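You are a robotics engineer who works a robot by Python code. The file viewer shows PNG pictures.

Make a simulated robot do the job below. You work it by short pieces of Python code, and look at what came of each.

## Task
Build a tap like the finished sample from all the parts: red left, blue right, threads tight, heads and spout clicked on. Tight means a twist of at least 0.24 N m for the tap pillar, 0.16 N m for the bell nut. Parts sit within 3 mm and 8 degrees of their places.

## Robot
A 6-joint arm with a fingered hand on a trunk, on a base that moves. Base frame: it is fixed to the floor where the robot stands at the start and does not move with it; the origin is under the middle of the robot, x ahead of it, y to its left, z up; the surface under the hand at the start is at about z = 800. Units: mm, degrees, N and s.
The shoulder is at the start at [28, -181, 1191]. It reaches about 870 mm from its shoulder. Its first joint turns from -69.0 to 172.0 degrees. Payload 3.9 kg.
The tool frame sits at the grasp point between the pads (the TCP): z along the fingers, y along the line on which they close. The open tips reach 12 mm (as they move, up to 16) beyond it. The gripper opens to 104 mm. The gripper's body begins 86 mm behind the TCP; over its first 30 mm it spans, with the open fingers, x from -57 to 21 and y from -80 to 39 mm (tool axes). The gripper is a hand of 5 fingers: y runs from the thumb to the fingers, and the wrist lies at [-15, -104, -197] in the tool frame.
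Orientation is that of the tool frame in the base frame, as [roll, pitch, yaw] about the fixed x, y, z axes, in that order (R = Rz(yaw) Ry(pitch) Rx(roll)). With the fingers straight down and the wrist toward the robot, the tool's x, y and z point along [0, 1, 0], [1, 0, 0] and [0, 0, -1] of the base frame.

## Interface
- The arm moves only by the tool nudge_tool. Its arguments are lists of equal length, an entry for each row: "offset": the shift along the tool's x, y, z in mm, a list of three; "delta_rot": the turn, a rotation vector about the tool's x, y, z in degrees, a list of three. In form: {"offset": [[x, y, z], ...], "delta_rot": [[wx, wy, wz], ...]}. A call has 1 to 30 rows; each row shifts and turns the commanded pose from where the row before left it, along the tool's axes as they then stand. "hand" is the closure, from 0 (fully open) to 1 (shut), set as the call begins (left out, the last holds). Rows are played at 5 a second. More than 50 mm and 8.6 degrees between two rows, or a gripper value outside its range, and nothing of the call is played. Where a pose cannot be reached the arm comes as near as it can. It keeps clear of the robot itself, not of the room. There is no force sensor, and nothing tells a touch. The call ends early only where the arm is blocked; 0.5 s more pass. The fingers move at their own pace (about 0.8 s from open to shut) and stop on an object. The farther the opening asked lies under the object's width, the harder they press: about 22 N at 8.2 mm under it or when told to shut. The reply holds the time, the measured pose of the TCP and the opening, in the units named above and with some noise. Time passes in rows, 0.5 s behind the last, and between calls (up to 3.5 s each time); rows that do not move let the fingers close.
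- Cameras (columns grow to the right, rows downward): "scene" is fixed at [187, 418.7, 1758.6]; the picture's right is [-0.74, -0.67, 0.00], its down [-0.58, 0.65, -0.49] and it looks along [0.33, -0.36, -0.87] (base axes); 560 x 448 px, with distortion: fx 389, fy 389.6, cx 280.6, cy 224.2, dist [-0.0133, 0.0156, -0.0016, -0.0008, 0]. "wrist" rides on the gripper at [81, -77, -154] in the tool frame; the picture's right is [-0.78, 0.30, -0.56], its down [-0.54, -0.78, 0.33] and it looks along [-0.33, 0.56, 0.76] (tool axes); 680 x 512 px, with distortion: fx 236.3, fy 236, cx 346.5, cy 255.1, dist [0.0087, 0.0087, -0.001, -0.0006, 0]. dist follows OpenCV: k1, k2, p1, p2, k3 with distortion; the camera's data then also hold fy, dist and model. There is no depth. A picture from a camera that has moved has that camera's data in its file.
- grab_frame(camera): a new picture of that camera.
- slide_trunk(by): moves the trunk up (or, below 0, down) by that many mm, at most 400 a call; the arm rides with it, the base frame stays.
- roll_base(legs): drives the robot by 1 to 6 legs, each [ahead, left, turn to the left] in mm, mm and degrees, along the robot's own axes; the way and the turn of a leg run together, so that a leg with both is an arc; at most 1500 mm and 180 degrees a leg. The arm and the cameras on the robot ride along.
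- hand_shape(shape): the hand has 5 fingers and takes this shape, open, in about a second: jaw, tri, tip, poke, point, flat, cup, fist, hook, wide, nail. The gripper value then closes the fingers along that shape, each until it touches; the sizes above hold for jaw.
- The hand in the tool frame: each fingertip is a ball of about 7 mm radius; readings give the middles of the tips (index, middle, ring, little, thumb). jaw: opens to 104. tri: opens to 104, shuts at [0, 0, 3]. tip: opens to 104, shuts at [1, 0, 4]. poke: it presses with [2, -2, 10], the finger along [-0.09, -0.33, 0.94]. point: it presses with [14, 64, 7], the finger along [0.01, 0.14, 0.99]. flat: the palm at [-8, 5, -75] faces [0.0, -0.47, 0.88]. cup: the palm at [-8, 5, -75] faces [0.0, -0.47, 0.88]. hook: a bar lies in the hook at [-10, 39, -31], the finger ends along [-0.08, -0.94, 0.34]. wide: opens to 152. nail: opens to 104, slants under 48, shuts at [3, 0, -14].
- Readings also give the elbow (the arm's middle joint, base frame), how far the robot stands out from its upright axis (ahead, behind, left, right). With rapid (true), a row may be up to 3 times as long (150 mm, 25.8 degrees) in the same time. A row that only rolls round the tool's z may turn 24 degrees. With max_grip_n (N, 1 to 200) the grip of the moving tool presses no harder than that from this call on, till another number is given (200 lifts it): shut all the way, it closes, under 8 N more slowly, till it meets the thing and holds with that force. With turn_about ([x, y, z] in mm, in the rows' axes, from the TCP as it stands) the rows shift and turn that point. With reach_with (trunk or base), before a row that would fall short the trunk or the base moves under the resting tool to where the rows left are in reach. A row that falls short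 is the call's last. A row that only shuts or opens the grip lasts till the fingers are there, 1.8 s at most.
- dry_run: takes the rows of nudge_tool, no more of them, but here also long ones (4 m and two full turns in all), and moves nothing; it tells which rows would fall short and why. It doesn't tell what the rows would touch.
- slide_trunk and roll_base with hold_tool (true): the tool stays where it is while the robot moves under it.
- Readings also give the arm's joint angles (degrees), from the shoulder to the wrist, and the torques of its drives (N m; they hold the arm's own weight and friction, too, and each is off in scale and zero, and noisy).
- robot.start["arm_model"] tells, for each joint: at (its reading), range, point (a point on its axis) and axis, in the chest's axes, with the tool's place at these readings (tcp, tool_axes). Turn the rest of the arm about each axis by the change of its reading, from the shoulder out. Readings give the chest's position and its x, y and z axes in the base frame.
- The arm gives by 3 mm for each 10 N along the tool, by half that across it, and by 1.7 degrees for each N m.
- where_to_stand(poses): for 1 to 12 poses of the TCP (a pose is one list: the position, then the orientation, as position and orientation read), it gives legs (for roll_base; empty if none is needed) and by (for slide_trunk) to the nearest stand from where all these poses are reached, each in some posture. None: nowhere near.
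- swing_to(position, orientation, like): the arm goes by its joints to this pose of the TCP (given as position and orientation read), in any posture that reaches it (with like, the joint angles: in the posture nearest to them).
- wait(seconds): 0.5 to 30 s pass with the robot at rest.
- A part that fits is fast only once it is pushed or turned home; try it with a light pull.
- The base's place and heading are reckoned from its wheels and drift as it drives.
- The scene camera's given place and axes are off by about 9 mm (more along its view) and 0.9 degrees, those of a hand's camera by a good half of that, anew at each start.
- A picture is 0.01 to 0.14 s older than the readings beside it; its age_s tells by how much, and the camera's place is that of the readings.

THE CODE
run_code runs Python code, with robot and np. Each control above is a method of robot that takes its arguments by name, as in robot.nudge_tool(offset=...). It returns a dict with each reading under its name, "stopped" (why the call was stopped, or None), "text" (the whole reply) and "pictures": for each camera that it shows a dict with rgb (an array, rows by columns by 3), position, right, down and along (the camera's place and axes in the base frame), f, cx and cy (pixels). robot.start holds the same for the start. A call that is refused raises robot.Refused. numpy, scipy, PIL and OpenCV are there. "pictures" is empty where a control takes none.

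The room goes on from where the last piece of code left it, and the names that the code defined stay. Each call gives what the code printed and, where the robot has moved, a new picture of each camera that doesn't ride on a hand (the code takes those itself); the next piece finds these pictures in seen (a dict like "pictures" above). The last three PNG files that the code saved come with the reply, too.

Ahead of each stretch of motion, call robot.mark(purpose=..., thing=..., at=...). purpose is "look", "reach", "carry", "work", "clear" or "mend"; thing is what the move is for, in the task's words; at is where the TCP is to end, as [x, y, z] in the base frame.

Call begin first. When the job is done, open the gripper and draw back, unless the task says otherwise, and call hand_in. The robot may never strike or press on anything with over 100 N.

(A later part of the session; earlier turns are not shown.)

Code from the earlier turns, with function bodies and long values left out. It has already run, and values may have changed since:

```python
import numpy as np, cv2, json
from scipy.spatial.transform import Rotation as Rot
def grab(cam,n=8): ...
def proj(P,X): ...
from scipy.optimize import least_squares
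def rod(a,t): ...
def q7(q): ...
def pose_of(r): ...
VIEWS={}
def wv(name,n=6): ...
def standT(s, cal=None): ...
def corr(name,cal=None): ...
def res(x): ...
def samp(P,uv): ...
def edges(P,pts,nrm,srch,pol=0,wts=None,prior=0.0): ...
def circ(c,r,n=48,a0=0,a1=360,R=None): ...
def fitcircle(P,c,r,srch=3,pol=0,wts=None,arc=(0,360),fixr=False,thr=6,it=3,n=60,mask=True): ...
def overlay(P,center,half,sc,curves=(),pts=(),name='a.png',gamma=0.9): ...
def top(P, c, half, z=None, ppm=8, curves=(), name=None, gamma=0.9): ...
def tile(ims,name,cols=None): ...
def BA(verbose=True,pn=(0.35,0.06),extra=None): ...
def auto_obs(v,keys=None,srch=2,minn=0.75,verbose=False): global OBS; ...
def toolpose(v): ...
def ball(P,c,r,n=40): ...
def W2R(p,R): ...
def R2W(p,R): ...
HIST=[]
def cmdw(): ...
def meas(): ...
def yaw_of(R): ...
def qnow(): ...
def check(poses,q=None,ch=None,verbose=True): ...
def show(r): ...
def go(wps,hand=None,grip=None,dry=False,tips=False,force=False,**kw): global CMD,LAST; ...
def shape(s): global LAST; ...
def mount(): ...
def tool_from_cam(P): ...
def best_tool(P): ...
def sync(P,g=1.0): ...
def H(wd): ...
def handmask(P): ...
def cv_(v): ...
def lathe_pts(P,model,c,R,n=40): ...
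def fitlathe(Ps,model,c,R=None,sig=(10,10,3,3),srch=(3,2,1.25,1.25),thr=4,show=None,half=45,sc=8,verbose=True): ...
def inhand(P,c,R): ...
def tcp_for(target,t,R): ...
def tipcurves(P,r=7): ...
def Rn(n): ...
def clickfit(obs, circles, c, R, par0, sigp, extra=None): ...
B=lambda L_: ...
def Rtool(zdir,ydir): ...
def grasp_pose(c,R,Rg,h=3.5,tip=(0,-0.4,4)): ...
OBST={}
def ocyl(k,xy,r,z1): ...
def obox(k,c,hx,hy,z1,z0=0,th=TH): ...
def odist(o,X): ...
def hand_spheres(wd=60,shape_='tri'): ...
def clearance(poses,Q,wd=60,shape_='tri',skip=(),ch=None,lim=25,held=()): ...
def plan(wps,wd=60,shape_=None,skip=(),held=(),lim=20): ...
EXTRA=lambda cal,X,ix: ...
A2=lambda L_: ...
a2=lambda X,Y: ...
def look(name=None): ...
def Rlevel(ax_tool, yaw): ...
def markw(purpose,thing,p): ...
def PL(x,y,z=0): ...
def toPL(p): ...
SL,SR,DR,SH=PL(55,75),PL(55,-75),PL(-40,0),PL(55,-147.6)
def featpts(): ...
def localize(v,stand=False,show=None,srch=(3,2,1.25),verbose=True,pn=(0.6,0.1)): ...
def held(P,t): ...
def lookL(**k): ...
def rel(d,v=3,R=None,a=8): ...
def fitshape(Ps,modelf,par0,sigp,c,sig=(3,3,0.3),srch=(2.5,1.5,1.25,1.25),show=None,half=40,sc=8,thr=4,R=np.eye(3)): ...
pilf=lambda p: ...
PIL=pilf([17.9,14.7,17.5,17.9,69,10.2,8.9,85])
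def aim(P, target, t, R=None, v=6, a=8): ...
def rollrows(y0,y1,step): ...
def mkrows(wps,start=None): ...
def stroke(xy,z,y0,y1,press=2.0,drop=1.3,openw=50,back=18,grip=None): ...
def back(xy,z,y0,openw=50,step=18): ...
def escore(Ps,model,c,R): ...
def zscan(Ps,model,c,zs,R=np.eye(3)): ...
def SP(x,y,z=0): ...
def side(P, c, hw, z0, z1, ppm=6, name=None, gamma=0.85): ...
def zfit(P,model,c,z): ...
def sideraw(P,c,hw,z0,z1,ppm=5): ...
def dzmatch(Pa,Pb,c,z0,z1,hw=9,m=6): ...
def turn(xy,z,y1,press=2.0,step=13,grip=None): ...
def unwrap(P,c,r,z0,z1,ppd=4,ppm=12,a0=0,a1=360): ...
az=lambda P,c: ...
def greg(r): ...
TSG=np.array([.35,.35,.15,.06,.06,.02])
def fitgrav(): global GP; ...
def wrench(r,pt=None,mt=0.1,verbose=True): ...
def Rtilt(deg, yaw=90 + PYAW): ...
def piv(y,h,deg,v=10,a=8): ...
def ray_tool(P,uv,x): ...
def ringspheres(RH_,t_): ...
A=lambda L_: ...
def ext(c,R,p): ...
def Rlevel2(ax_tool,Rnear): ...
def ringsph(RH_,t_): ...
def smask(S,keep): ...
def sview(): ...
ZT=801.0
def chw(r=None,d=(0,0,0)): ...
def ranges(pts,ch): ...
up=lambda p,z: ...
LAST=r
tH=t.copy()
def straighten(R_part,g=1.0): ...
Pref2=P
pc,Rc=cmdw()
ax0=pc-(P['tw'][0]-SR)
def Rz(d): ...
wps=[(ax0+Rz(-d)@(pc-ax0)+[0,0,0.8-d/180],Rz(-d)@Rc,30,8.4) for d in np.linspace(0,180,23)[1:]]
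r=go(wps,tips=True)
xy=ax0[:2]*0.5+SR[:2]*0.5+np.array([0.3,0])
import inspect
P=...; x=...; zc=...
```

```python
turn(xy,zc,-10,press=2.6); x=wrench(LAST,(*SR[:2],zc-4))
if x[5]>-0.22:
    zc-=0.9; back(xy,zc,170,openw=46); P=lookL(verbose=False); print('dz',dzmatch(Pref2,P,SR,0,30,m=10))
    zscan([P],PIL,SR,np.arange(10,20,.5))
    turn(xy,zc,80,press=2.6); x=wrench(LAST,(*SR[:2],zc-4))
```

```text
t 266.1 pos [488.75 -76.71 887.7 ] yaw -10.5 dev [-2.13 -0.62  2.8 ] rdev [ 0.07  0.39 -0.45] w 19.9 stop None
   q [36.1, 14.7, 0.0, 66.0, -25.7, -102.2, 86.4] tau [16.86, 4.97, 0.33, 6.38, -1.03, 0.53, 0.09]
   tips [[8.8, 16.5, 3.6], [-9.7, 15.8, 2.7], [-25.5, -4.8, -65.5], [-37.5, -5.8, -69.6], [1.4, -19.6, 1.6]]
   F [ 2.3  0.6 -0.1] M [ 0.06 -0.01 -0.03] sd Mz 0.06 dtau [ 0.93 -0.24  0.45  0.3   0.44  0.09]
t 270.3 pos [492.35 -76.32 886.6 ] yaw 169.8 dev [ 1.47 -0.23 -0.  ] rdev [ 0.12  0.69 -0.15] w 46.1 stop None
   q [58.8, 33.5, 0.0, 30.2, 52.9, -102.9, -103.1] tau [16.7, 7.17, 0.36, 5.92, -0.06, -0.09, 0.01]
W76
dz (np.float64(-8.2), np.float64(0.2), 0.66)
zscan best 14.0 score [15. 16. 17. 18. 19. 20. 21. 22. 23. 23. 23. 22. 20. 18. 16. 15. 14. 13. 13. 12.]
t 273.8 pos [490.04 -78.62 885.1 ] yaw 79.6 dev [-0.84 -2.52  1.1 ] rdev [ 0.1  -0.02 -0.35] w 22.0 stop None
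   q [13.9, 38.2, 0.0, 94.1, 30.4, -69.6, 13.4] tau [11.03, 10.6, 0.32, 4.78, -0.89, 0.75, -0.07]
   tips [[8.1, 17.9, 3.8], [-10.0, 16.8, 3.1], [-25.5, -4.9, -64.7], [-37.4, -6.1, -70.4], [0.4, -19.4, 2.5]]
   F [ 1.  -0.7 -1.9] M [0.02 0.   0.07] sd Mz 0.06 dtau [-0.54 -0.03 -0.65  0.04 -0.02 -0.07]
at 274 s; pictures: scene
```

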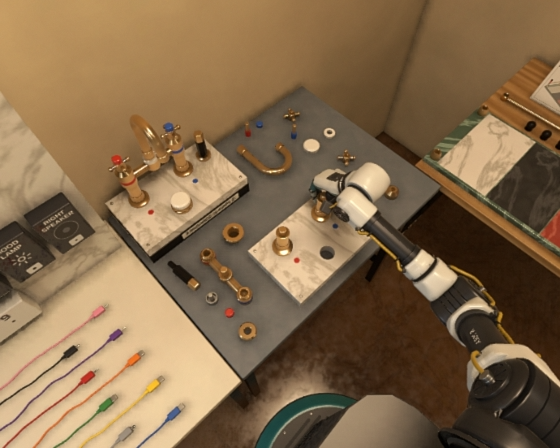

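```python
def tighten(xy,z,yend,pt,lim=-0.3,seg=30,step=10):
    y=yaw_of(cmdw()[1])
    while y>yend+1:
        y1=max(yend,y-seg); go([((*xy,z),a,30,step+1) for a in np.linspace(y,y1,int(np.ceil((y-y1)/step))+1)[1:]],tips=True); y=y1
        x=wrench(LAST,pt)
        if x[5]<lim: return True
    return False
print(tighten(xy,zc-2.6,-10,(*SR[:2],zc-4),lim=-0.2))
```

```text
t 274.9 pos [489.84 -78.22 885.  ] yaw 49.5 dev [-1.04 -2.12  1.  ] rdev [ 0.04  0.36 -0.45] w 21.9 stop None
   q [18.0, 27.4, 0.0, 91.9, 3.7, -80.1, 39.5] tau [11.79, 7.5, 0.23, 5.56, -0.83, 0.36, -0.06]
   tips [[8.1, 17.9, 3.8], [-10.0, 16.8, 3.1], [-25.5, -4.9, -64.7], [-37.4, -6.1, -70.4], [0.4, -19.4, 2.5]]
   F [-0.8  1.1 -1.1] M [0.   0.01 0.05] sd Mz 0.06 dtau [-0.68 -0.88 -0.36  0.33 -0.25 -0.06]
t 276.0 pos [490.85 -76.92 884.9 ] yaw 19.6 dev [-0.03 -0.83  0.9 ] rdev [-0.1   0.28 -0.35] w 21.1 stop None
   q [25.9, 18.8, 0.0, 81.8, -16.2, -90.9, 62.2] tau [13.93, 5.57, 0.36, 5.56, -0.83, 0.56, 0.07]
   tips [[9.0, 17.2, 3.9], [-9.1, 17.5, 3.9], [-24.0, -4.4, -64.8], [-37.0, -5.0, -70.4], [-0.8, -19.2, 2.2]]
   F [ 1.6  0.5 -2.1] M [ 0.02  0.01 -0.04] sd Mz 0.06 dtau [-0.15 -0.84 -0.49  0.45  0.17  0.07]
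t 276.9 pos [491.15 -76.82 884.7 ] yaw -10.7 dev [ 0.27 -0.73  0.7 ] rdev [ 0.13  0.18 -0.65] w 20.9 stop None
   q [36.2, 14.6, 0.0, 65.6, -25.6, -101.7, 86.8] tau [15.9, 4.99, 0.27, 5.28, -1.13, 0.4, 0.09]
   tips [[9.0, 17.2, 3.9], [-9.1, 17.5, 3.9], [-24.0, -4.4, -64.8], [-37.0, -5.0, -70.4], [-0.8, -19.2, 2.2]]
   F [ 1.7 -1.2 -2.3] M [-0.01  0.03 -0.07] sd Mz 0.06 dtau [-0.06 -0.21 -0.66  0.2   0.31  0.09]
False
at 277 s; pictures: scene
```

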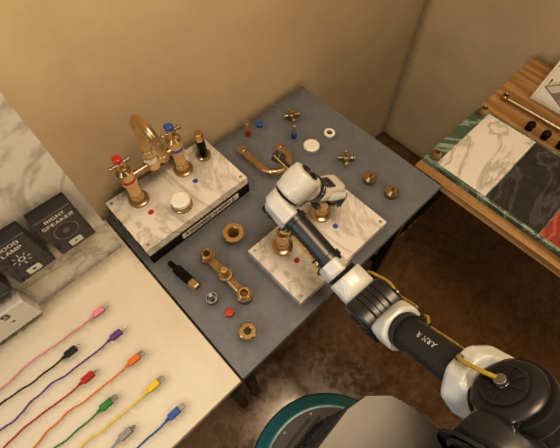

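```python
zc-=0.9; back(xy,zc,150,openw=46); P=lookL(verbose=False); zscan([P],PIL,SR,np.arange(10,20,.5))
turn(xy,zc,120,press=2.6); x=wrench(LAST,(*SR[:2],zc-4))
if x[5]>-0.2: print(tighten(xy,zc-2.6,-10,(*SR[:2],zc-4),lim=-0.2,seg=24,step=8))
```

```text
t 280.5 pos [490.95 -78.02 884.6 ] yaw 149.7 dev [ 0.06 -1.93 -1.1 ] rdev [ 0.32  0.16 -0.25] w 46.1 stop None
   q [39.0, 39.4, 0.0, 59.6, 67.3, -93.6, -73.4] tau [15.08, 10.14, 0.25, 5.42, 0.0, 0.18, -0.04]
W77
zscan best 13.0 score [19. 20. 20. 20. 23. 23. 24. 24. 24. 23. 21. 19. 18. 17. 16. 15. 14. 14. 14. 13.]
t 282.7 pos [491.05 -77.82 884.1 ] yaw 119.8 dev [ 0.16 -1.73  1.  ] rdev [ 0.27 -0.07 -0.15] w 20.4 stop None
   q [22.3, 43.9, 0.0, 81.2, 63.5, -74.1, -36.2] tau [10.63, 12.24, 0.36, 4.65, -0.34, 0.32, 0.03]
   tips [[8.9, 17.0, 4.5], [-9.5, 17.1, 3.9], [-25.1, -5.4, -63.8], [-35.7, -6.6, -69.0], [-0.9, -19.8, 2.0]]
   F [-1.6 -0.  -1.1] M [ 0.01 -0.04 -0.05] sd Mz 0.06 dtau [-1.98  0.47 -0.42 -0.02 -0.32  0.03]
t 283.7 pos [491.75 -76.92 884.9 ] yaw 95.6 dev [ 0.87 -0.83  1.8 ] rdev [ 0.5   0.05 -0.35] w 19.8 stop None
   q [15.1, 42.2, 0.0, 91.1, 45.7, -67.6, -4.9] tau [9.82, 12.6, 0.26, 4.22, -1.31, 0.41, 0.0]
   tips [[10.8, 16.4, 3.7], [-8.3, 18.9, 3.6], [-25.0, -3.8, -65.2], [-36.9, -6.1, -70.4], [-2.9, -19.0, 1.8]]
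   F [-1.8 -2.2 -0.7] M [-0.04 -0.04 -0.17] sd Mz 0.06 dtau [-1.86  1.14 -0.94 -0.59 -0.37  0.  ]
t 284.8 pos [490.65 -76.42 884.1 ] yaw 72.1 dev [-0.23 -0.32  1.  ] rdev [0.22 0.03 0.15] w 19.5 stop None
   q [14.3, 35.7, 0.0, 94.2, 23.5, -71.7, 20.8] tau [10.62, 11.81, 0.28, 4.79, -1.81, -0.07, 0.04]
   tips [[10.8, 16.4, 3.7], [-9.1, 18.1, 4.0], [-25.0, -3.8, -65.2], [-36.9, -6.1, -70.4], [-3.6, -17.9, 2.5]]
   F [-4.3 -2.5  1.4] M [-0.03 -0.01 -0.27] sd Mz 0.06 dtau [-1.05  1.67 -0.78 -0.81 -0.8   0.04]
True
at 285 s; pictures: scene
```

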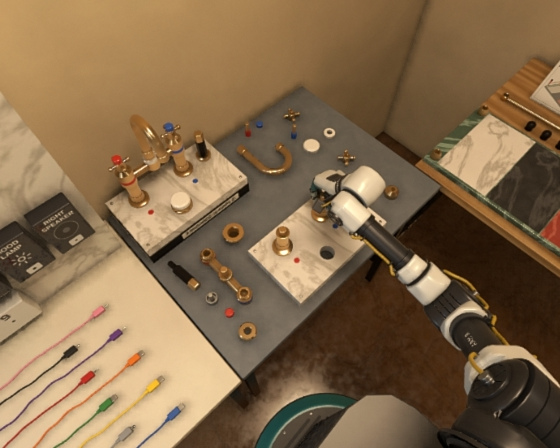

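```python
Pa=lookL(verbose=False)
print(tighten(xy,zc-2.6,42,(*SR[:2],zc-4),lim=-0.38,seg=10,step=5))
Pb=lookL(verbose=False)
tile([unwrap(P_,SR,14.7,30,60,4,8,0,360) for P_ in (Pa,Pb)],'a.png',1)
```

```text
W78
t 285.8 pos [489.34 -79.41 883.3 ] yaw 61.9 dev [-1.54 -3.32  0.2 ] rdev [ 0.05  0.31 -0.05] w 18.5 stop None
   q [15.8, 32.0, 0.0, 93.5, 14.2, -75.4, 29.6] tau [11.84, 8.1, 0.29, 5.95, -0.76, 0.46, 0.32]
   tips [[7.8, 17.7, 4.0], [-8.8, 15.4, 2.7], [-25.0, -3.8, -65.2], [-36.9, -6.1, -70.4], [-2.6, -19.4, 2.4]]
   F [-0.8  2.5  0.1] M [-0.02  0.01 -0.36] sd Mz 0.06 dtau [-0.16 -1.27  0.19  0.32 -0.22  0.32]
t 286.6 pos [486.04 -81.81 884.8 ] yaw 51.8 dev [-4.85 -5.71  1.7 ] rdev [-0.27  0.47 -0.15] w 18.6 stop None
   q [17.2, 28.6, 0.0, 92.3, 5.5, -79.0, 37.7] tau [13.79, 4.36, 0.31, 6.95, 0.38, 1.32, 0.48]
   tips [[9.5, 19.3, 5.0], [-10.0, 10.6, 0.6], [-25.0, -3.8, -65.2], [-36.9, -6.1, -70.4], [-0.7, -16.2, 1.6]]
   F [ 4.2  7.  -1.3] M [ 0.    0.03 -0.28] sd Mz 0.06 dtau [ 1.49 -4.29  1.07  1.53  0.7   0.48]
t 287.5 pos [485.74 -81.31 884.7 ] yaw 42.0 dev [-5.15 -5.21  1.6 ] rdev [-0.55  0.31  0.05] w 18.5 stop None
   q [19.2, 25.2, 0.0, 90.2, -2.3, -82.5, 45.3] tau [14.34, 2.3, 0.29, 7.6, 0.74, 1.8, 0.63]
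   tips [[8.8, 18.8, 4.4], [-9.5, 12.3, 1.3], [-25.0, -3.8, -65.2], [-36.9, -6.1, -70.4], [-4.2, -16.9, 1.6]]
   F [ 6.8  8.9 -1.5] M [-0.02 -0.02 -0.34] sd Mz 0.06 dtau [ 1.61 -5.6   1.62  1.94  1.24  0.63]
False
W79
at 287 s; pictures: scene, a.png
```

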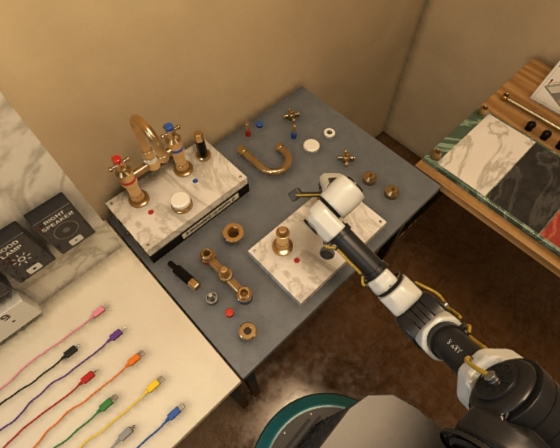

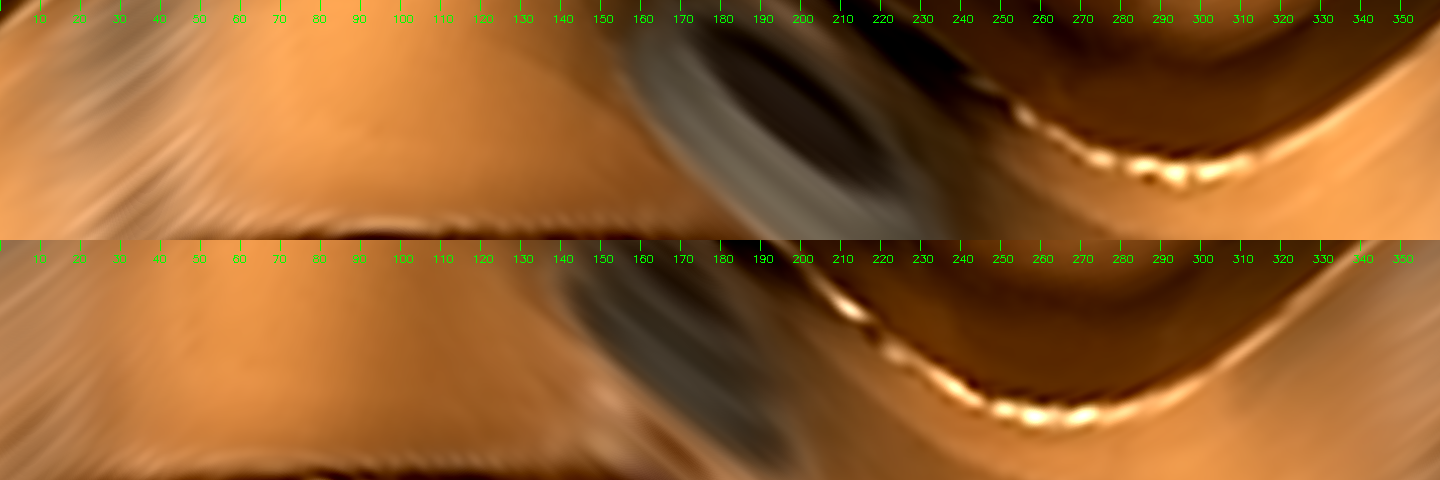

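```python
for i,(c,m,r) in enumerate(HIST):
    if r['width']<26 and r['shape']=='tri' and np.linalg.norm(m[0][:2]-SL[:2])<15 and r['time_s']>120:
        x=wrench(r,(*SL[:2],m[0][2]),verbose=False); print(i,r['time_s'],'yaw %.0f'%yaw_of(m[1]),(m[0]-c[0]).round(1),r['width'],x.round(2),r['joint torques'][-3:])
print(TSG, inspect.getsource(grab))
tile([overlay(P_,up(SR,880),70,5,name=None) for P_ in (Pa,Pb)],'a.png',2)
```

```text
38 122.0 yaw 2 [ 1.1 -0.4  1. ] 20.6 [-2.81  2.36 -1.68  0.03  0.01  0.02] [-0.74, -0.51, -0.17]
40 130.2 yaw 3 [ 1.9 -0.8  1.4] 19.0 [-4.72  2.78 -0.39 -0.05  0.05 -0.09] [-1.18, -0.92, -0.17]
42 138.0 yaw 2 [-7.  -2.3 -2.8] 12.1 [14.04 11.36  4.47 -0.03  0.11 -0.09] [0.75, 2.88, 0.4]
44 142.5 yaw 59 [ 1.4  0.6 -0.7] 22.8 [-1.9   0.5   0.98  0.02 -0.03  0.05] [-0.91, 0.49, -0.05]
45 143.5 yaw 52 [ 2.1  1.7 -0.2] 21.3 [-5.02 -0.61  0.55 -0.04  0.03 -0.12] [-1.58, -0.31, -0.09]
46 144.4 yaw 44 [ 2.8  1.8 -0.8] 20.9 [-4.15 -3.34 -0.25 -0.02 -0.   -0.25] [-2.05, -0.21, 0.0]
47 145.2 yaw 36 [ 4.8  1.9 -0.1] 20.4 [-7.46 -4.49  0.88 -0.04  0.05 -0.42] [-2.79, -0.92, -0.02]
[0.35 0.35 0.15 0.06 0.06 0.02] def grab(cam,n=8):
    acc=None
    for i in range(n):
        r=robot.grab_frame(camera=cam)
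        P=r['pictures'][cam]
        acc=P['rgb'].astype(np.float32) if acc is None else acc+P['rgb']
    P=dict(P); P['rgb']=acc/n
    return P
at 287 s; pictures: a.png
```

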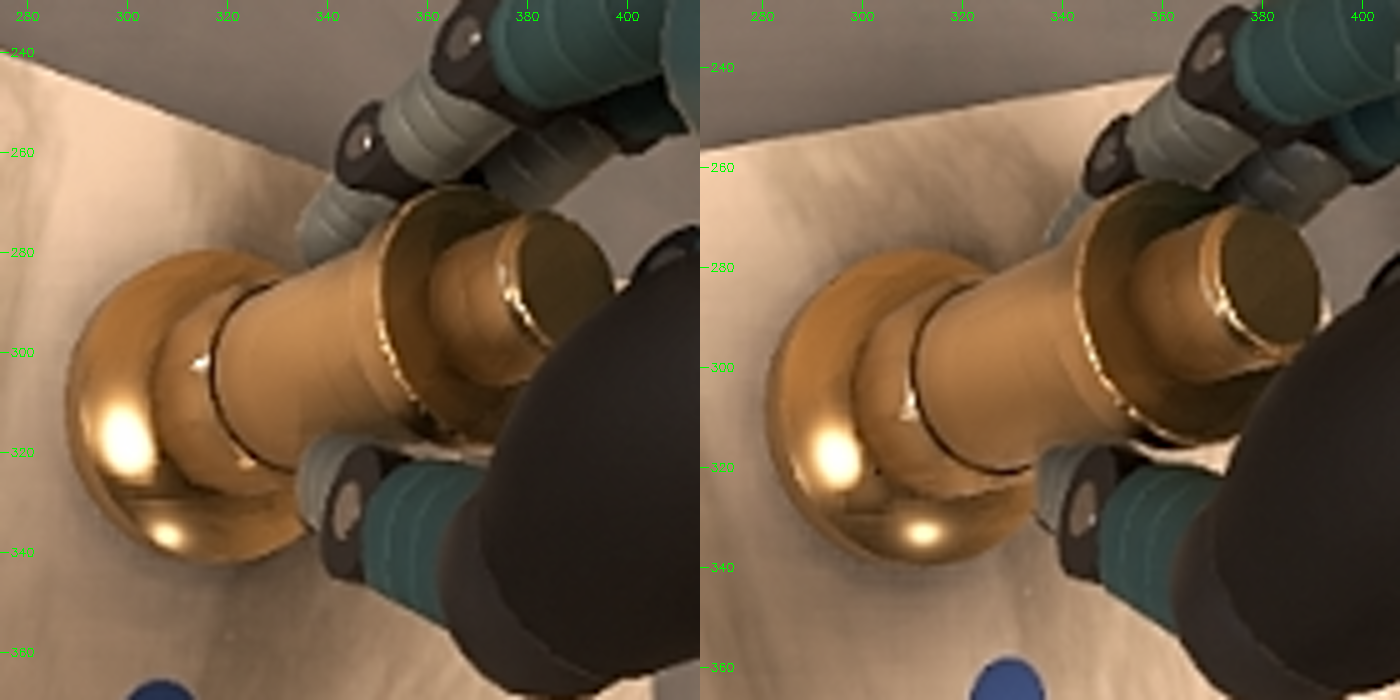

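```python
back(xy,zc,66,openw=46); x0=wrench(LAST,(*SR[:2],zc-4))
turn(xy,zc,58,press=2.6); x=wrench(LAST,(*SR[:2],zc-4))
print(tighten(xy,zc-2.6,34,(*SR[:2],zc-4),lim=-0.40,seg=8,step=8))
```

```text
t 289.5 pos [491.15 -77.22 886.1 ] yaw 65.4 dev [ 0.27 -1.13  0.4 ] rdev [ 0.17  0.14 -0.55] w 47.1 stop None
   q [15.2, 33.2, 0.0, 94.4, 17.3, -74.5, 26.8] tau [11.85, 9.56, 0.32, 5.49, -1.04, 0.61, -0.06]
   F [-0.2 -0.2 -0.3] M [0.01 0.01 0.06] sd Mz 0.06 dtau [-0.02 -0.03 -0.2   0.02 -0.09 -0.06]
t 291.9 pos [489.95 -75.62 886.1 ] yaw 57.7 dev [-0.93  0.48  3.  ] rdev [ 0.02  0.22 -0.25] w 22.8 stop None
   q [16.4, 30.3, 0.0, 93.4, 10.4, -77.1, 33.2] tau [9.01, 9.43, 0.35, 4.19, -1.12, -0.16, -0.13]
   tips [[9.2, 18.3, 4.1], [-9.2, 18.1, 3.8], [-25.4, -6.7, -64.0], [-36.0, -7.1, -69.1], [-1.9, -18.5, 1.7]]
   F [-2.7 -1.4 -3.1] M [ 0.01 -0.03  0.01] sd Mz 0.06 dtau [-3.12  0.43 -1.63 -0.01 -0.82 -0.13]
t 292.6 pos [491.95 -76.72 886.2 ] yaw 49.9 dev [ 1.07 -0.63  3.1 ] rdev [-0.17  0.27 -0.05] w 21.4 stop None
   q [18.1, 27.3, 0.0, 91.8, 3.6, -80.0, 39.2] tau [10.43, 8.91, 0.34, 3.86, -1.44, -0.15, -0.03]
   tips [[8.6, 16.8, 3.3], [-9.2, 18.1, 3.8], [-25.7, -5.4, -64.9], [-37.1, -5.9, -69.5], [-4.4, -18.4, 2.2]]
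   F [-1.6 -2.9 -3.6] M [-0.    0.02 -0.16] sd Mz 0.06 dtau [-2.06  0.54 -2.07 -0.28 -0.76 -0.03]
t 293.3 pos [491.45 -77.02 885.9 ] yaw 42.4 dev [ 0.57 -0.93  2.8 ] rdev [-0.07  0.07  0.45] w 21.5 stop None
   q [19.7, 25.0, 0.0, 90.0, -1.8, -82.5, 45.1] tau [11.26, 8.44, 0.29, 4.12, -1.48, 0.12, 0.14]
   tips [[9.9, 15.9, 2.5], [-9.2, 18.1, 3.8], [-25.7, -5.4, -64.9], [-37.1, -5.9, -69.5], [-5.3, -18.1, 2.7]]
   F [ 0.1 -3.2 -3.6] M [-0.01  0.01 -0.3 ] sd Mz 0.06 dtau [-1.56  0.57 -1.87 -0.28 -0.45  0.14]
t 294.0 pos [489.14 -79.01 884.7 ] yaw 34.0 dev [-1.74 -2.92  1.6 ] rdev [-0.2   0.47  0.05] w 20.7 stop None
   q [21.6, 22.6, 0.0, 87.6, -7.6, -85.7, 51.1] tau [12.5, 5.47, 0.29, 5.1, -0.56, 0.57, 0.3]
   tips [[10.6, 18.2, 3.6], [-8.8, 14.6, 2.3], [-25.7, -5.4, -64.9], [-37.1, -5.9, -69.5], [-4.5, -18.1, 2.5]]
   F [ 2.3  1.3 -3.6] M [-0.01  0.01 -0.3 ] sd Mz 0.06 dtau [-0.72 -1.85 -0.92  0.67  0.06  0.3 ]
False
at 294 s; pictures: scene
```

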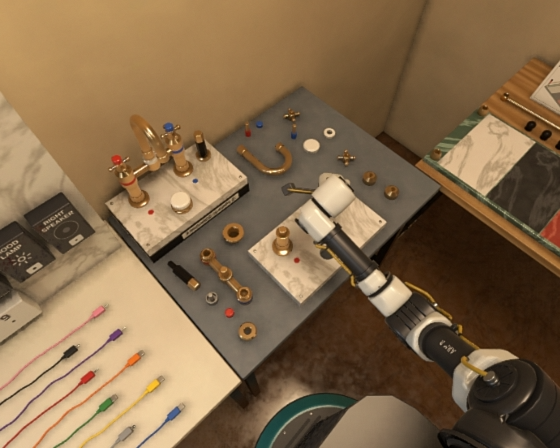

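```python
ocyl('pilR',SR,18,929); OBST.pop('studR',None)
cB=np.array([555,230,820.])
good=[]
for v in VIEWS:
    if v[0]!='W': continue
    P=cv_(v); u=proj(P,cB); d=np.linalg.norm(cB-P['position']); fr=(cB-P['position'])@P['along']
    if fr>0 and 30<u[0]<650 and 30<u[1]<480 and P['mask'][int(u[1]),int(u[0])]==0: good.append((round(d),v,u.round().tolist(),P['position'].round().tolist()))
for g in sorted(good)[:25]: print(g)
```

```text
(220, 'W42', [43.0, 359.0], [523.0, 183.0, 1032.0])
(222, 'W41', [51.0, 317.0], [508.0, 184.0, 1032.0])
(228, 'W18', [157.0, 171.0], [445.0, 162.0, 1008.0])
(231, 'W40', [88.0, 245.0], [477.0, 181.0, 1032.0])
(236, 'W17', [157.0, 179.0], [446.0, 162.0, 1018.0])
(257, 'W13', [170.0, 356.0], [553.0, 30.0, 982.0])
(257, 'W14', [170.0, 356.0], [553.0, 30.0, 981.0])
(270, 'W15', [176.0, 360.0], [553.0, 23.0, 994.0])
(271, 'W10', [132.0, 234.0], [459.0, 175.0, 1068.0])
(271, 'W11', [132.0, 234.0], [460.0, 175.0, 1067.0])
(273, 'W16', [164.0, 207.0], [440.0, 169.0, 1060.0])
(301, 'W3', [32.0, 310.0], [554.0, 129.0, 1103.0])
(305, 'W12', [172.0, 354.0], [550.0, -1.0, 1018.0])
(331, 'W26', [344.0, 197.0], [397.0, 41.0, 1041.0])
(332, 'W25', [344.0, 198.0], [398.0, 40.0, 1043.0])
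(334, 'W38', [368.0, 211.0], [406.0, 19.0, 1032.0])
(335, 'W36', [369.0, 212.0], [406.0, 18.0, 1033.0])
(336, 'W35', [368.0, 213.0], [406.0, 19.0, 1034.0])
(337, 'W34', [367.0, 212.0], [406.0, 18.0, 1036.0])
(338, 'W30', [368.0, 213.0], [407.0, 18.0, 1038.0])
(338, 'W33', [367.0, 213.0], [406.0, 18.0, 1036.0])
(339, 'W24', [340.0, 203.0], [397.0, 42.0, 1054.0])
(339, 'W31', [368.0, 213.0], [406.0, 17.0, 1037.0])
(339, 'W32', [368.0, 213.0], [407.0, 17.0, 1038.0])
(353, 'W23', [332.0, 210.0], [398.0, 42.0, 1075.0])
at 294 s; pictures: none, as the robot has not moved
```

```python
vs=['W42','W18','W13','W40']
Ps=[localize(v) for v in vs]
tile([overlay(P,cB,115,3,name=None) for P in Ps],'a.png',2)
tile([top(P,cB,110,z=830,ppm=3) for P in Ps],'b.png',2)
```

```text
loc W42 [-0.77  0.37  0.39 -0.04 -0.06  0.02]  rms 0.11 inl 116/116 ['reddot', 'drain', 'eF', 'eN', 'eL', 'sFL']
loc W18 [-0.25 -0.55 -0.16  0.   -0.04  0.03]  rms 0.18 inl 154/159 ['reddot', 'bluedot', 'drain', 'smp_blue', 'eF', 'eL', 'sFL']
loc W13 [ 0.03 -0.48 -0.08  0.1  -0.    0.04]  rms 0.09 inl 78/80 ['smp_red', 'smp_blue', 'eF', 'eL', 'sFL']
loc W40 [-0.53 -0.4  -0.29 -0.1   0.    0.04]  rms 0.14 inl 160/163 ['reddot', 'drain', 'smp_blue', 'eF', 'eN', 'eL', 'sFL']
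at 294 s; pictures: a.png, b.png
```

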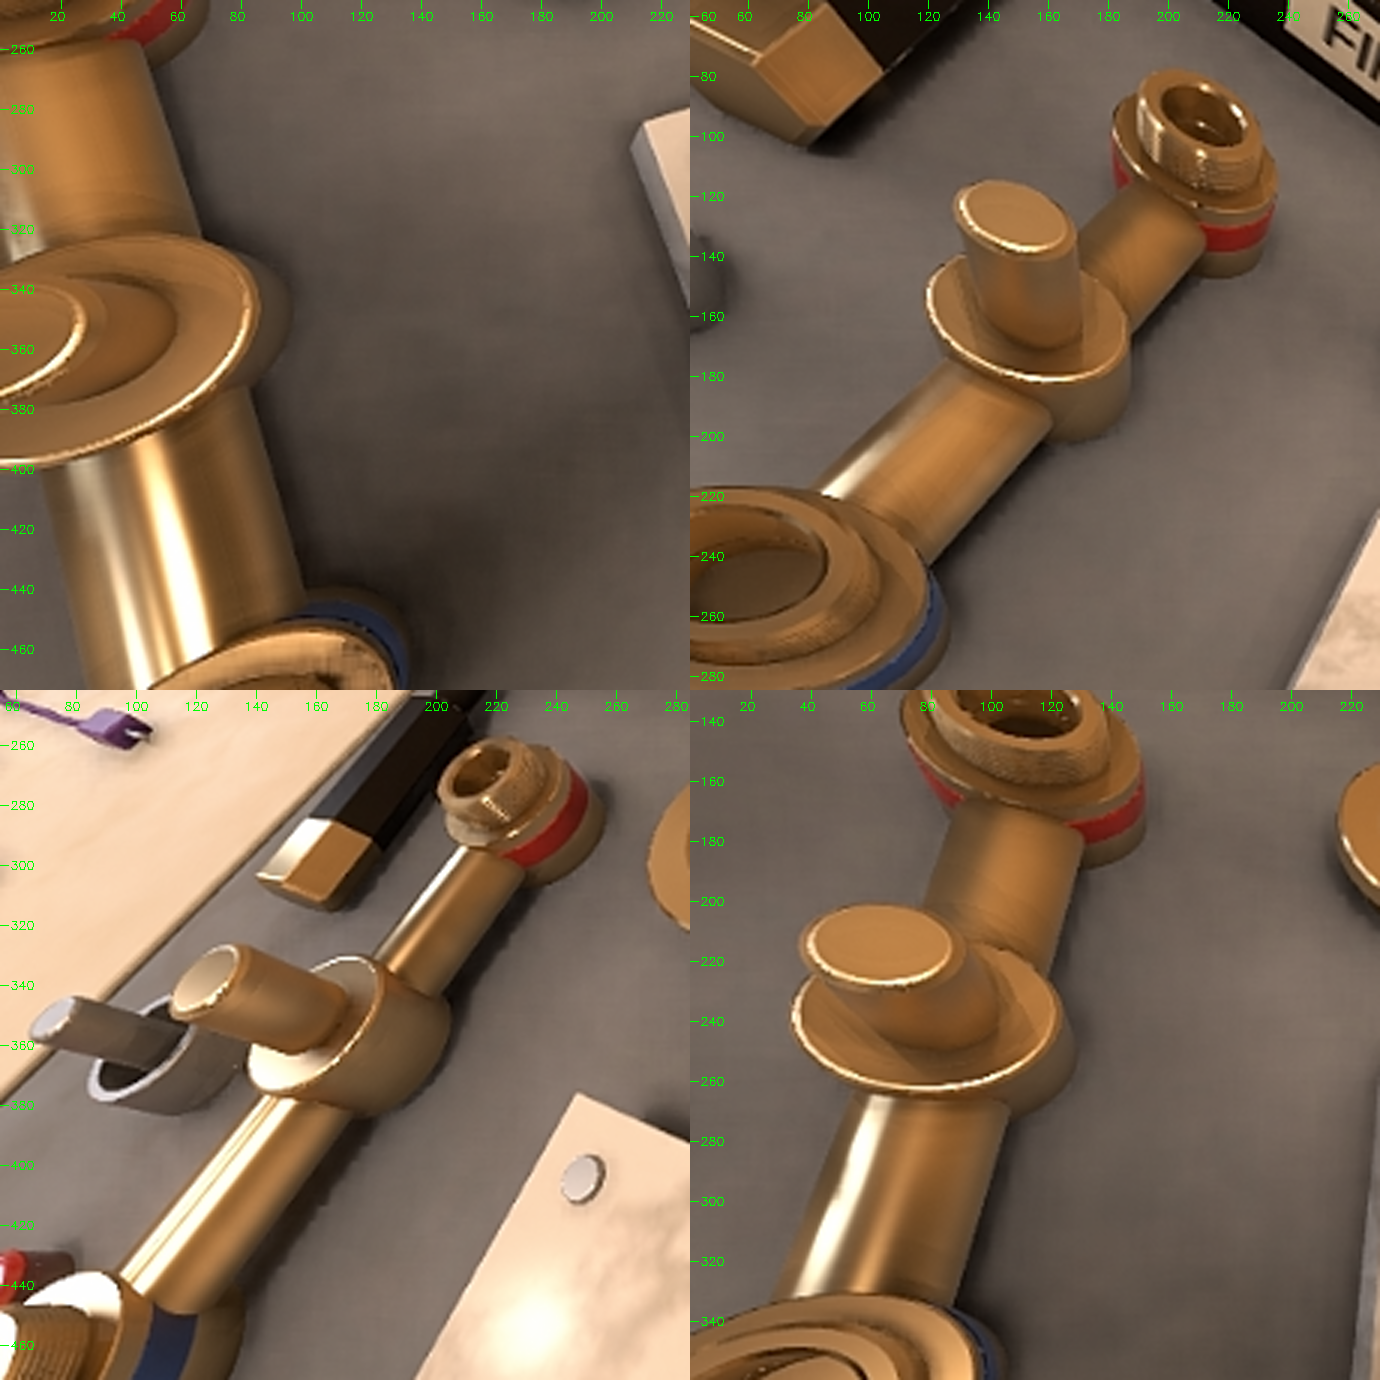

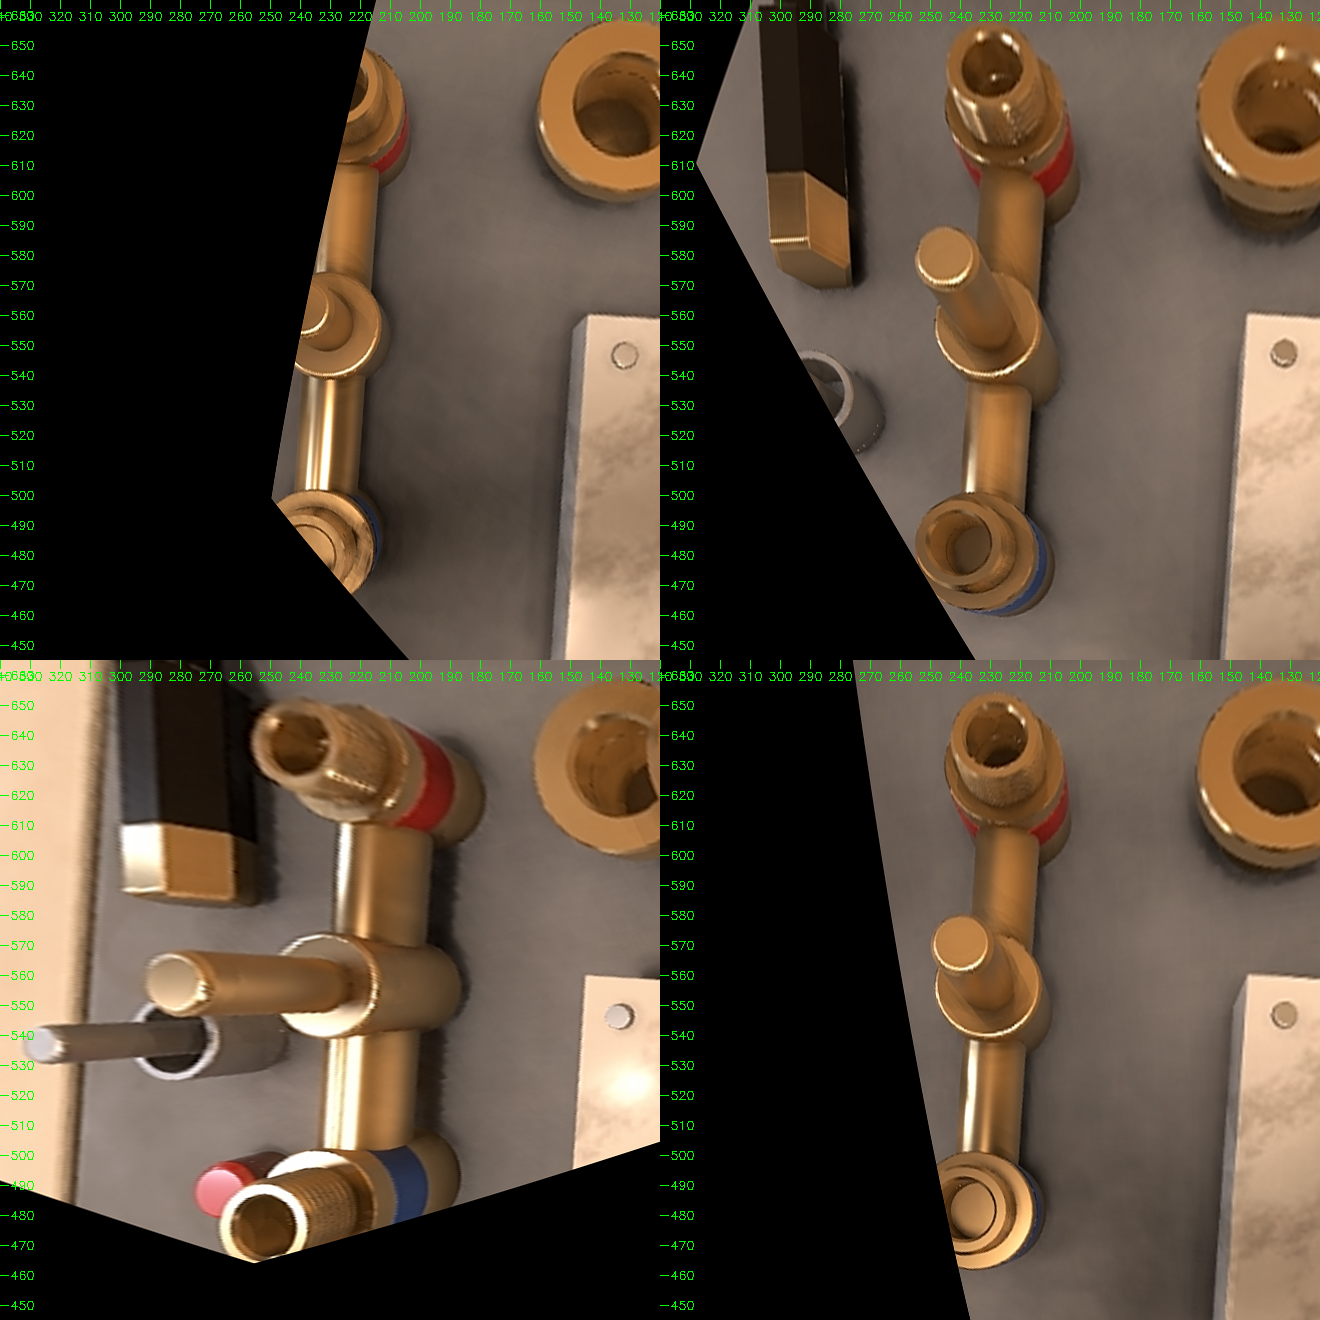

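```python
Ps=[cv_(v) for v in ['W18','W13','W40','W16']]; localize('W16'); Ps[3]=cv_('W16')
endf=lambda p:[('c',p[0],p[1],-110,110),('c',p[2],p[3],0,360),('c',p[4],p[3],100,260),('c',p[0],0,-60,60)]
cenf=lambda p:[('c',p[0],p[1],-130,130),('c',p[2],p[3],0,360),('s',p[2]+.5,35,55,(1,-1)),('c',p[0],0,-60,60)]
cC,pC=fitshape(Ps,cenf,[17,29,8.5,62],[2,3,2,4],(556,230,ZT),sig=(3,3,.5),srch=(4,2.5,1.5,1.25),show='a.png',half=60,sc=5)
cR,pR=fitshape(Ps,endf,[20,27,9.5,41,14],[2,3,2,4,2],(630,225,ZT),sig=(3,3,.5),srch=(4,2.5,1.5,1.25),show='b.png',half=60,sc=5)
cBl,pBl=fitshape(Ps,endf,[20,27,9.5,41,14],[2,3,2,4,2],(481,235,ZT),sig=(3,3,.5),srch=(4,2.5,1.5,1.25),show='c.png',half=60,sc=5)
print(np.linalg.norm(cR-cBl),(cR+cBl)/2,np.degrees(np.arctan2(*(cR-cBl)[1::-1])))
```

```text
loc W16 [-0.08  0.03 -0.19 -0.02  0.08  0.07]  rms 0.15 inl 239/243 ['reddot', 'bluedot', 'drain', 'shole', 'smp_red', 'smp_blue', 'eF', 'eR', 'eL', 'sFL', 'sNL']
shape c [556.35 230.82 800.76] par [17.22 29.81  7.75 59.84] sd [0.06 0.04 0.3  0.04 0.3  0.03 0.29] rms 0.26 inl 191/216
shape c [631.03 225.81 801.25] par [19.99 27.18  9.42 38.89 14.21] sd [0.1  0.05 0.19 0.06 0.19 0.05 0.18 0.08] rms 0.15 inl 220/236
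shape c [481.52 235.43 801.11] par [19.72 28.6  10.41 40.35 13.24] sd [0.03 0.04 0.15 0.05 0.17 0.02 0.16 0.05] rms 0.19 inl 208/220
149.8208741285789 [556.27 230.62 801.18] -3.6838956207091766
at 294 s; pictures: a.png, b.png, c.png
```

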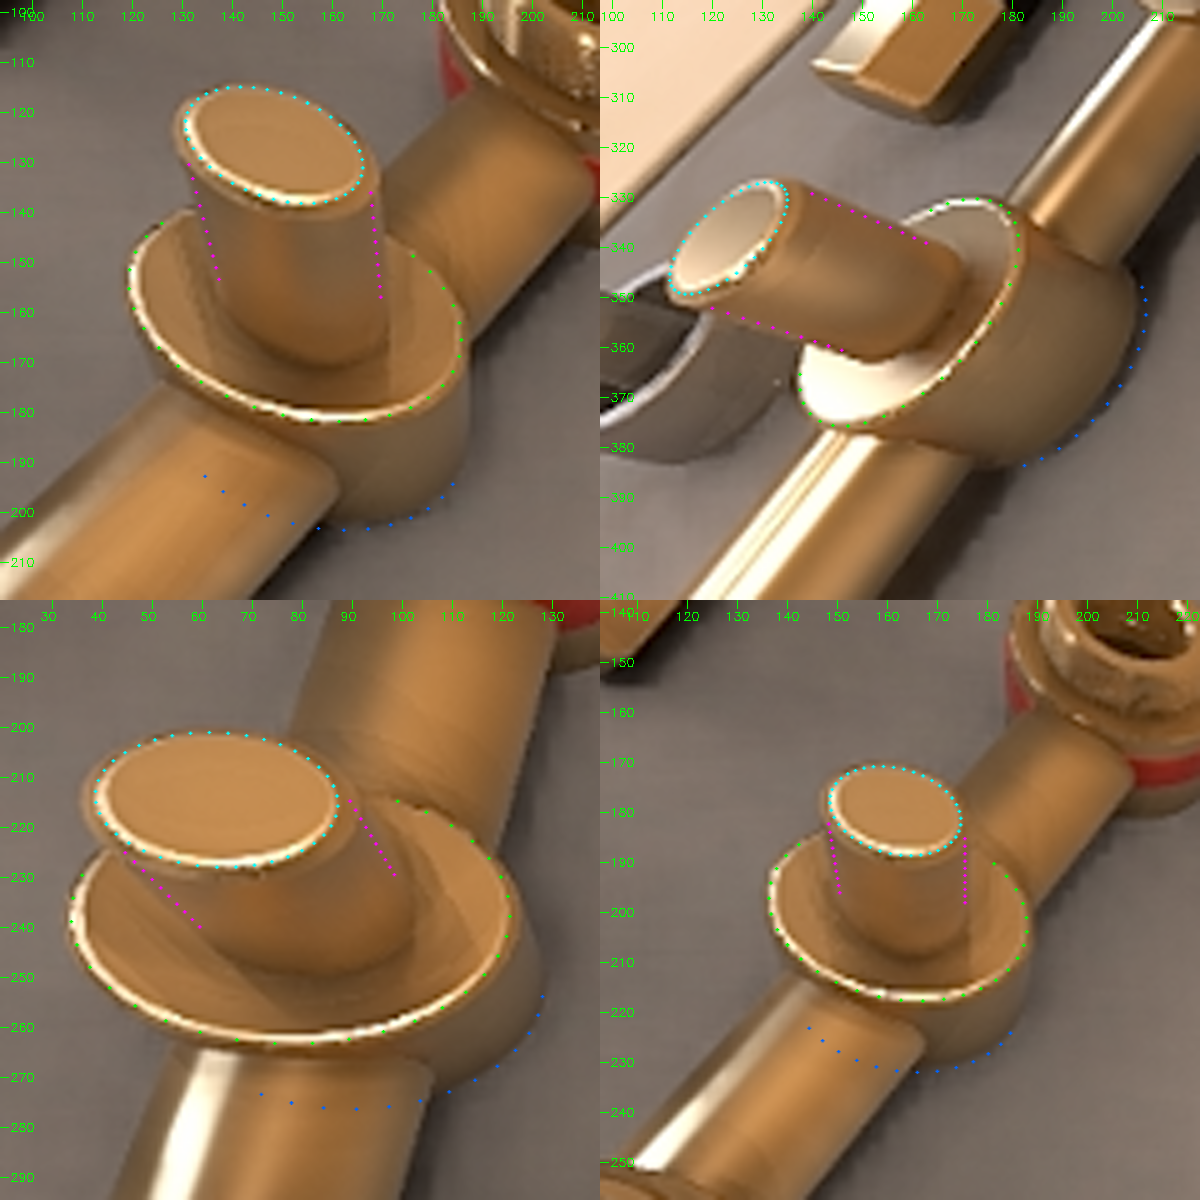

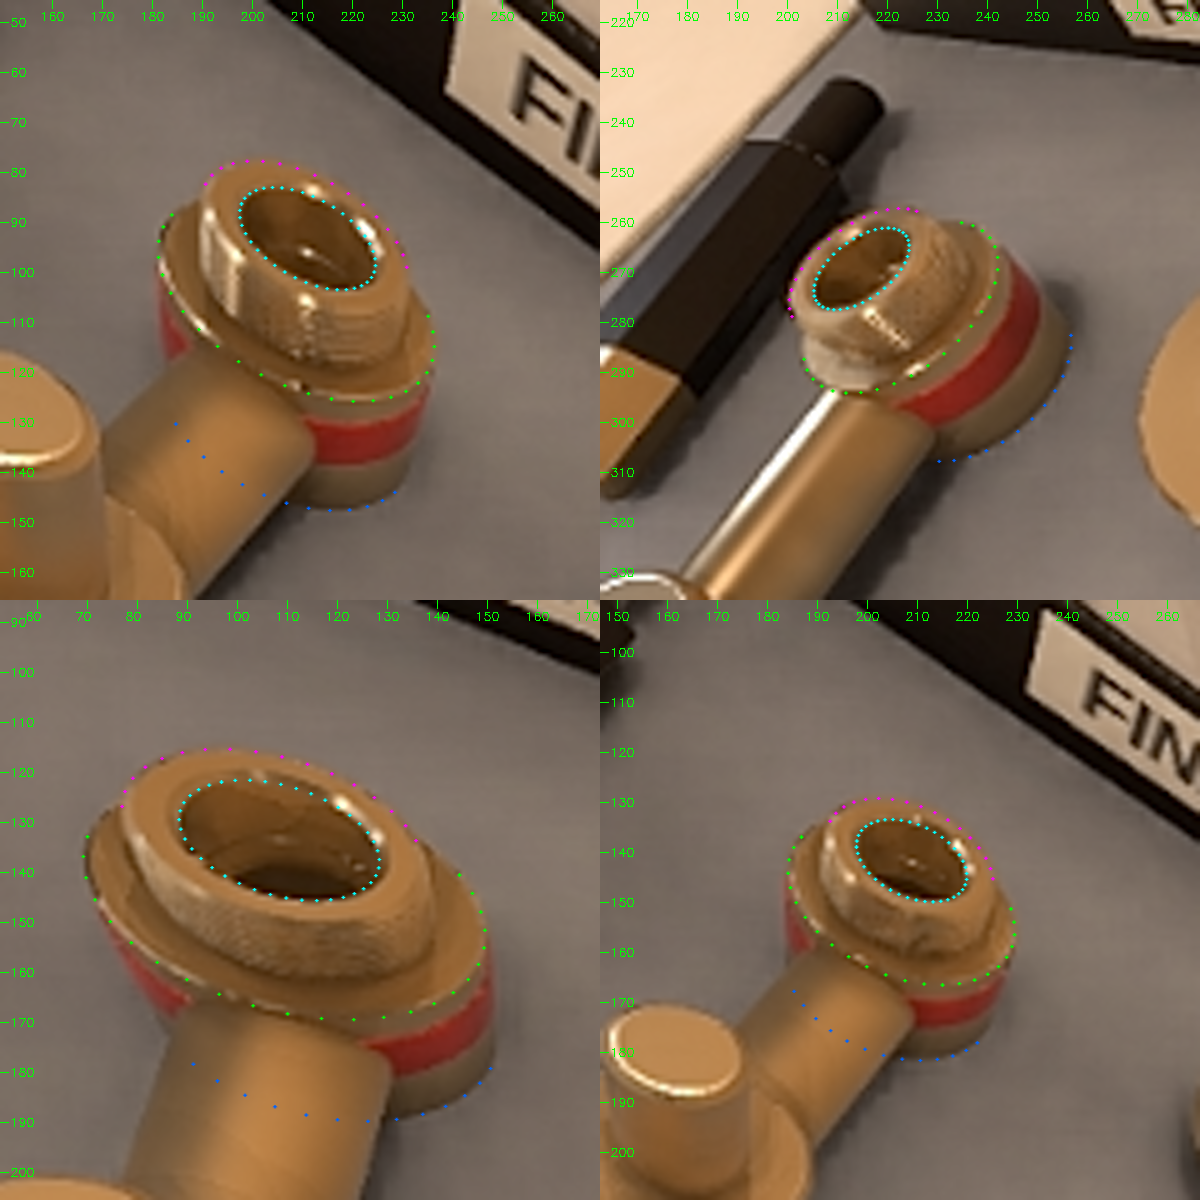

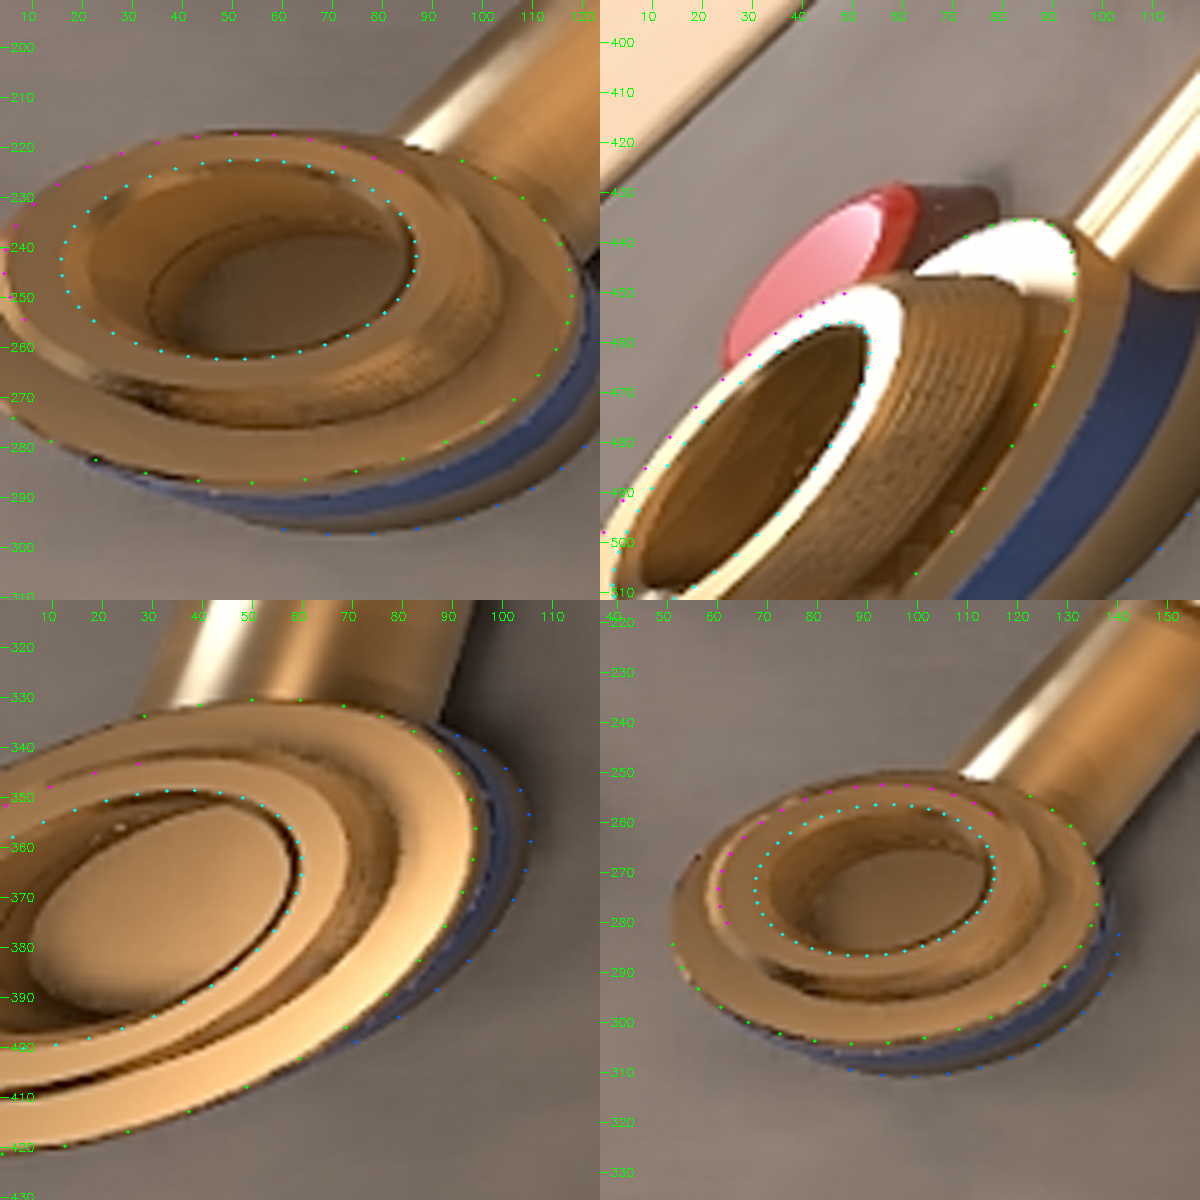

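```python
def fitmulti(Ps,parts,c,R,sig=(5,5,3,3,3,3),srch=(3,2,1.25,1.25),thr=4,show=None,half=110,sc=3,verbose=True):
    c0=np.array(c,float);R0=R; x=np.zeros(6); sg=np.array(sig,float)
    pose=lambda x:(c0+x[:3],Rot.from_rotvec(np.radians(x[3:])).as_matrix()@R0)
    def pts(P,c,R):
        out=[]
        for j,(o,m) in enumerate(parts):
            for X,T,O,col in lathe_pts(P,m,c+R@np.array(o,float),R): out.append((X+np.array(o,float),T,O,col,j))
        return out
    for s in srch:
        c,R=pose(x); data=[]
        for P in Ps:
            for X,T,O,col,j in pts(P,c,R):
                Xw=c+X@R.T; uv=proj(P,Xw); tg=proj(P,Xw+0.1*T@R.T)-uv; ou=proj(P,Xw+0.1*O@R.T)-uv
                nr=np.c_[tg[:,1],-tg[:,0]];nr/=np.linalg.norm(nr,axis=1)[:,None]; nr*=np.where((ou*nr).sum(1)>=0,1,-1)[:,None]
                ins=(uv[:,0]>4)&(uv[:,0]<675)&(uv[:,1]>4)&(uv[:,1]<507); uv=np.clip(uv,-20,700)
                e,st=edges(P,uv,nr,s,0 if col is None else 1,None if col is None else np.array(col)/np.linalg.norm(col),prior=0.5); ok=(st>thr)&ins
                if P.get('mask') is not None: ok&=P['mask'][np.clip(uv[:,1].astype(int),0,511),np.clip(uv[:,0].astype(int),0,679)]==0
                data.append((P,X[ok],e[ok],nr[ok],j))
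        def rs(x):
            c,R=pose(x); return np.concatenate([((proj(P,c+X@R.T)-e)*nr).sum(1) for P,X,e,nr,j in data if len(X)])
        def f(x):
            r=rs(x)/0.3; return np.r_[np.sign(r)*np.sqrt(np.log1p(r*r))*0.7,x/sg]
        so=least_squares(f,x); x=so.x
    c,R=pose(x); r=rs(x); sd=np.sqrt(np.diag(np.linalg.inv(so.jac.T@so.jac))); js=np.concatenate([[j]*len(X) for P,X,e,nr,j in data if len(X)])
    if verbose: print('fit c',c,'rpy',Rot.from_matrix(R).as_euler('xyz',degrees=True),'sd',sd,'rms %.2f'%(np.median(np.abs(r))*1.48),[(int(((js==j)&(np.abs(r)<.5)).sum()),int((js==j).sum())) for j in range(len(parts))])
    if show: tile([overlay(P,c+R@[0,0,20],half,sc,[c+X@R.T for X,_,_,_,_ in pts(P,c,R)],name=None,gamma=0.8) for P in Ps],show,min(len(Ps),2))
    return c,R
BEND=[('c',19.9,27.8,-110,110),('c',9.4,39,110,250),('c',14,39.3,110,250),('c',20,0,-60,60)]
BHUB=[('c',17.2,29.6,-130,130),('c',7.75,59.7,0,360),('s',8.4,35,55,(1,-1))]
BRG=[((75,0,0),BEND),((0,0,0),BHUB),((-75,0,0),BEND)]
cBr,RBr=fitmulti(Ps,BRG,(556.3,230.7,801),Rz(-3.7))
ocyl('brR',cR,21,841);ocyl('brB',cBl,21,841);ocyl('brC',cBr,9,861);ocyl('brH',cBr,17.5,831)
ocyl('strainer',(541.7,293.3),16,822);ocyl('strpost',(541.7,293.3),6,848); obox('spray',(640,296),58,16,828,0,0.03)
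yB=-3.7
wps=[(None,2),((*xy,905),30,12,8),((*xy,962),24,30,8),((520,80,966),10,40,8),((*cBr[:2],925),yB,35,8),((*cBr[:2],880),yB,22,8)]
Q=plan(wps+[((*cBr[:2],822),yB,12,8)],wd=52)
print(ranges({'b':up(cBr,822),'p':PL(50,0,82+21)},chw())); print(toPL(SL),toPL(SR))
```

```text
fit c [556.28 230.81 801.05] rpy [ 0.04  0.01 -3.8 ] sd [0.04 0.05 0.06 0.06 0.04 0.03] rms 0.30 [(142, 163), (177, 200), (100, 121)]
model q min [  22.  -20.   30.  -50. -106.   51.] max [ 49.  22.  89.  -8. -84. 112.] bad []
clear pilR/curl -1@0, pilR/tip 7@0, pilR/fing 8@1, brH/tip 8@22, pilR/thumb 9@2, strainer/tip 10@22, brC/curl 10@22, brH/thumb 10@22, strpost/thumb 11@22, table/tip 11@22, brH/fing 12@22, brB/curl 12@22, strainer/thumb 13@22, brC/tip 16@18, pilL/tip 18@10, brC/thumb 18@20, spray/thumb 19@22, brC/fing 20@20, strpost/tip 20@22
23 rows
b 0..180, p -10..170
[55. 75.  0.] [ 55. -75.   0.]
at 294 s; pictures: none, as the robot has not moved
```

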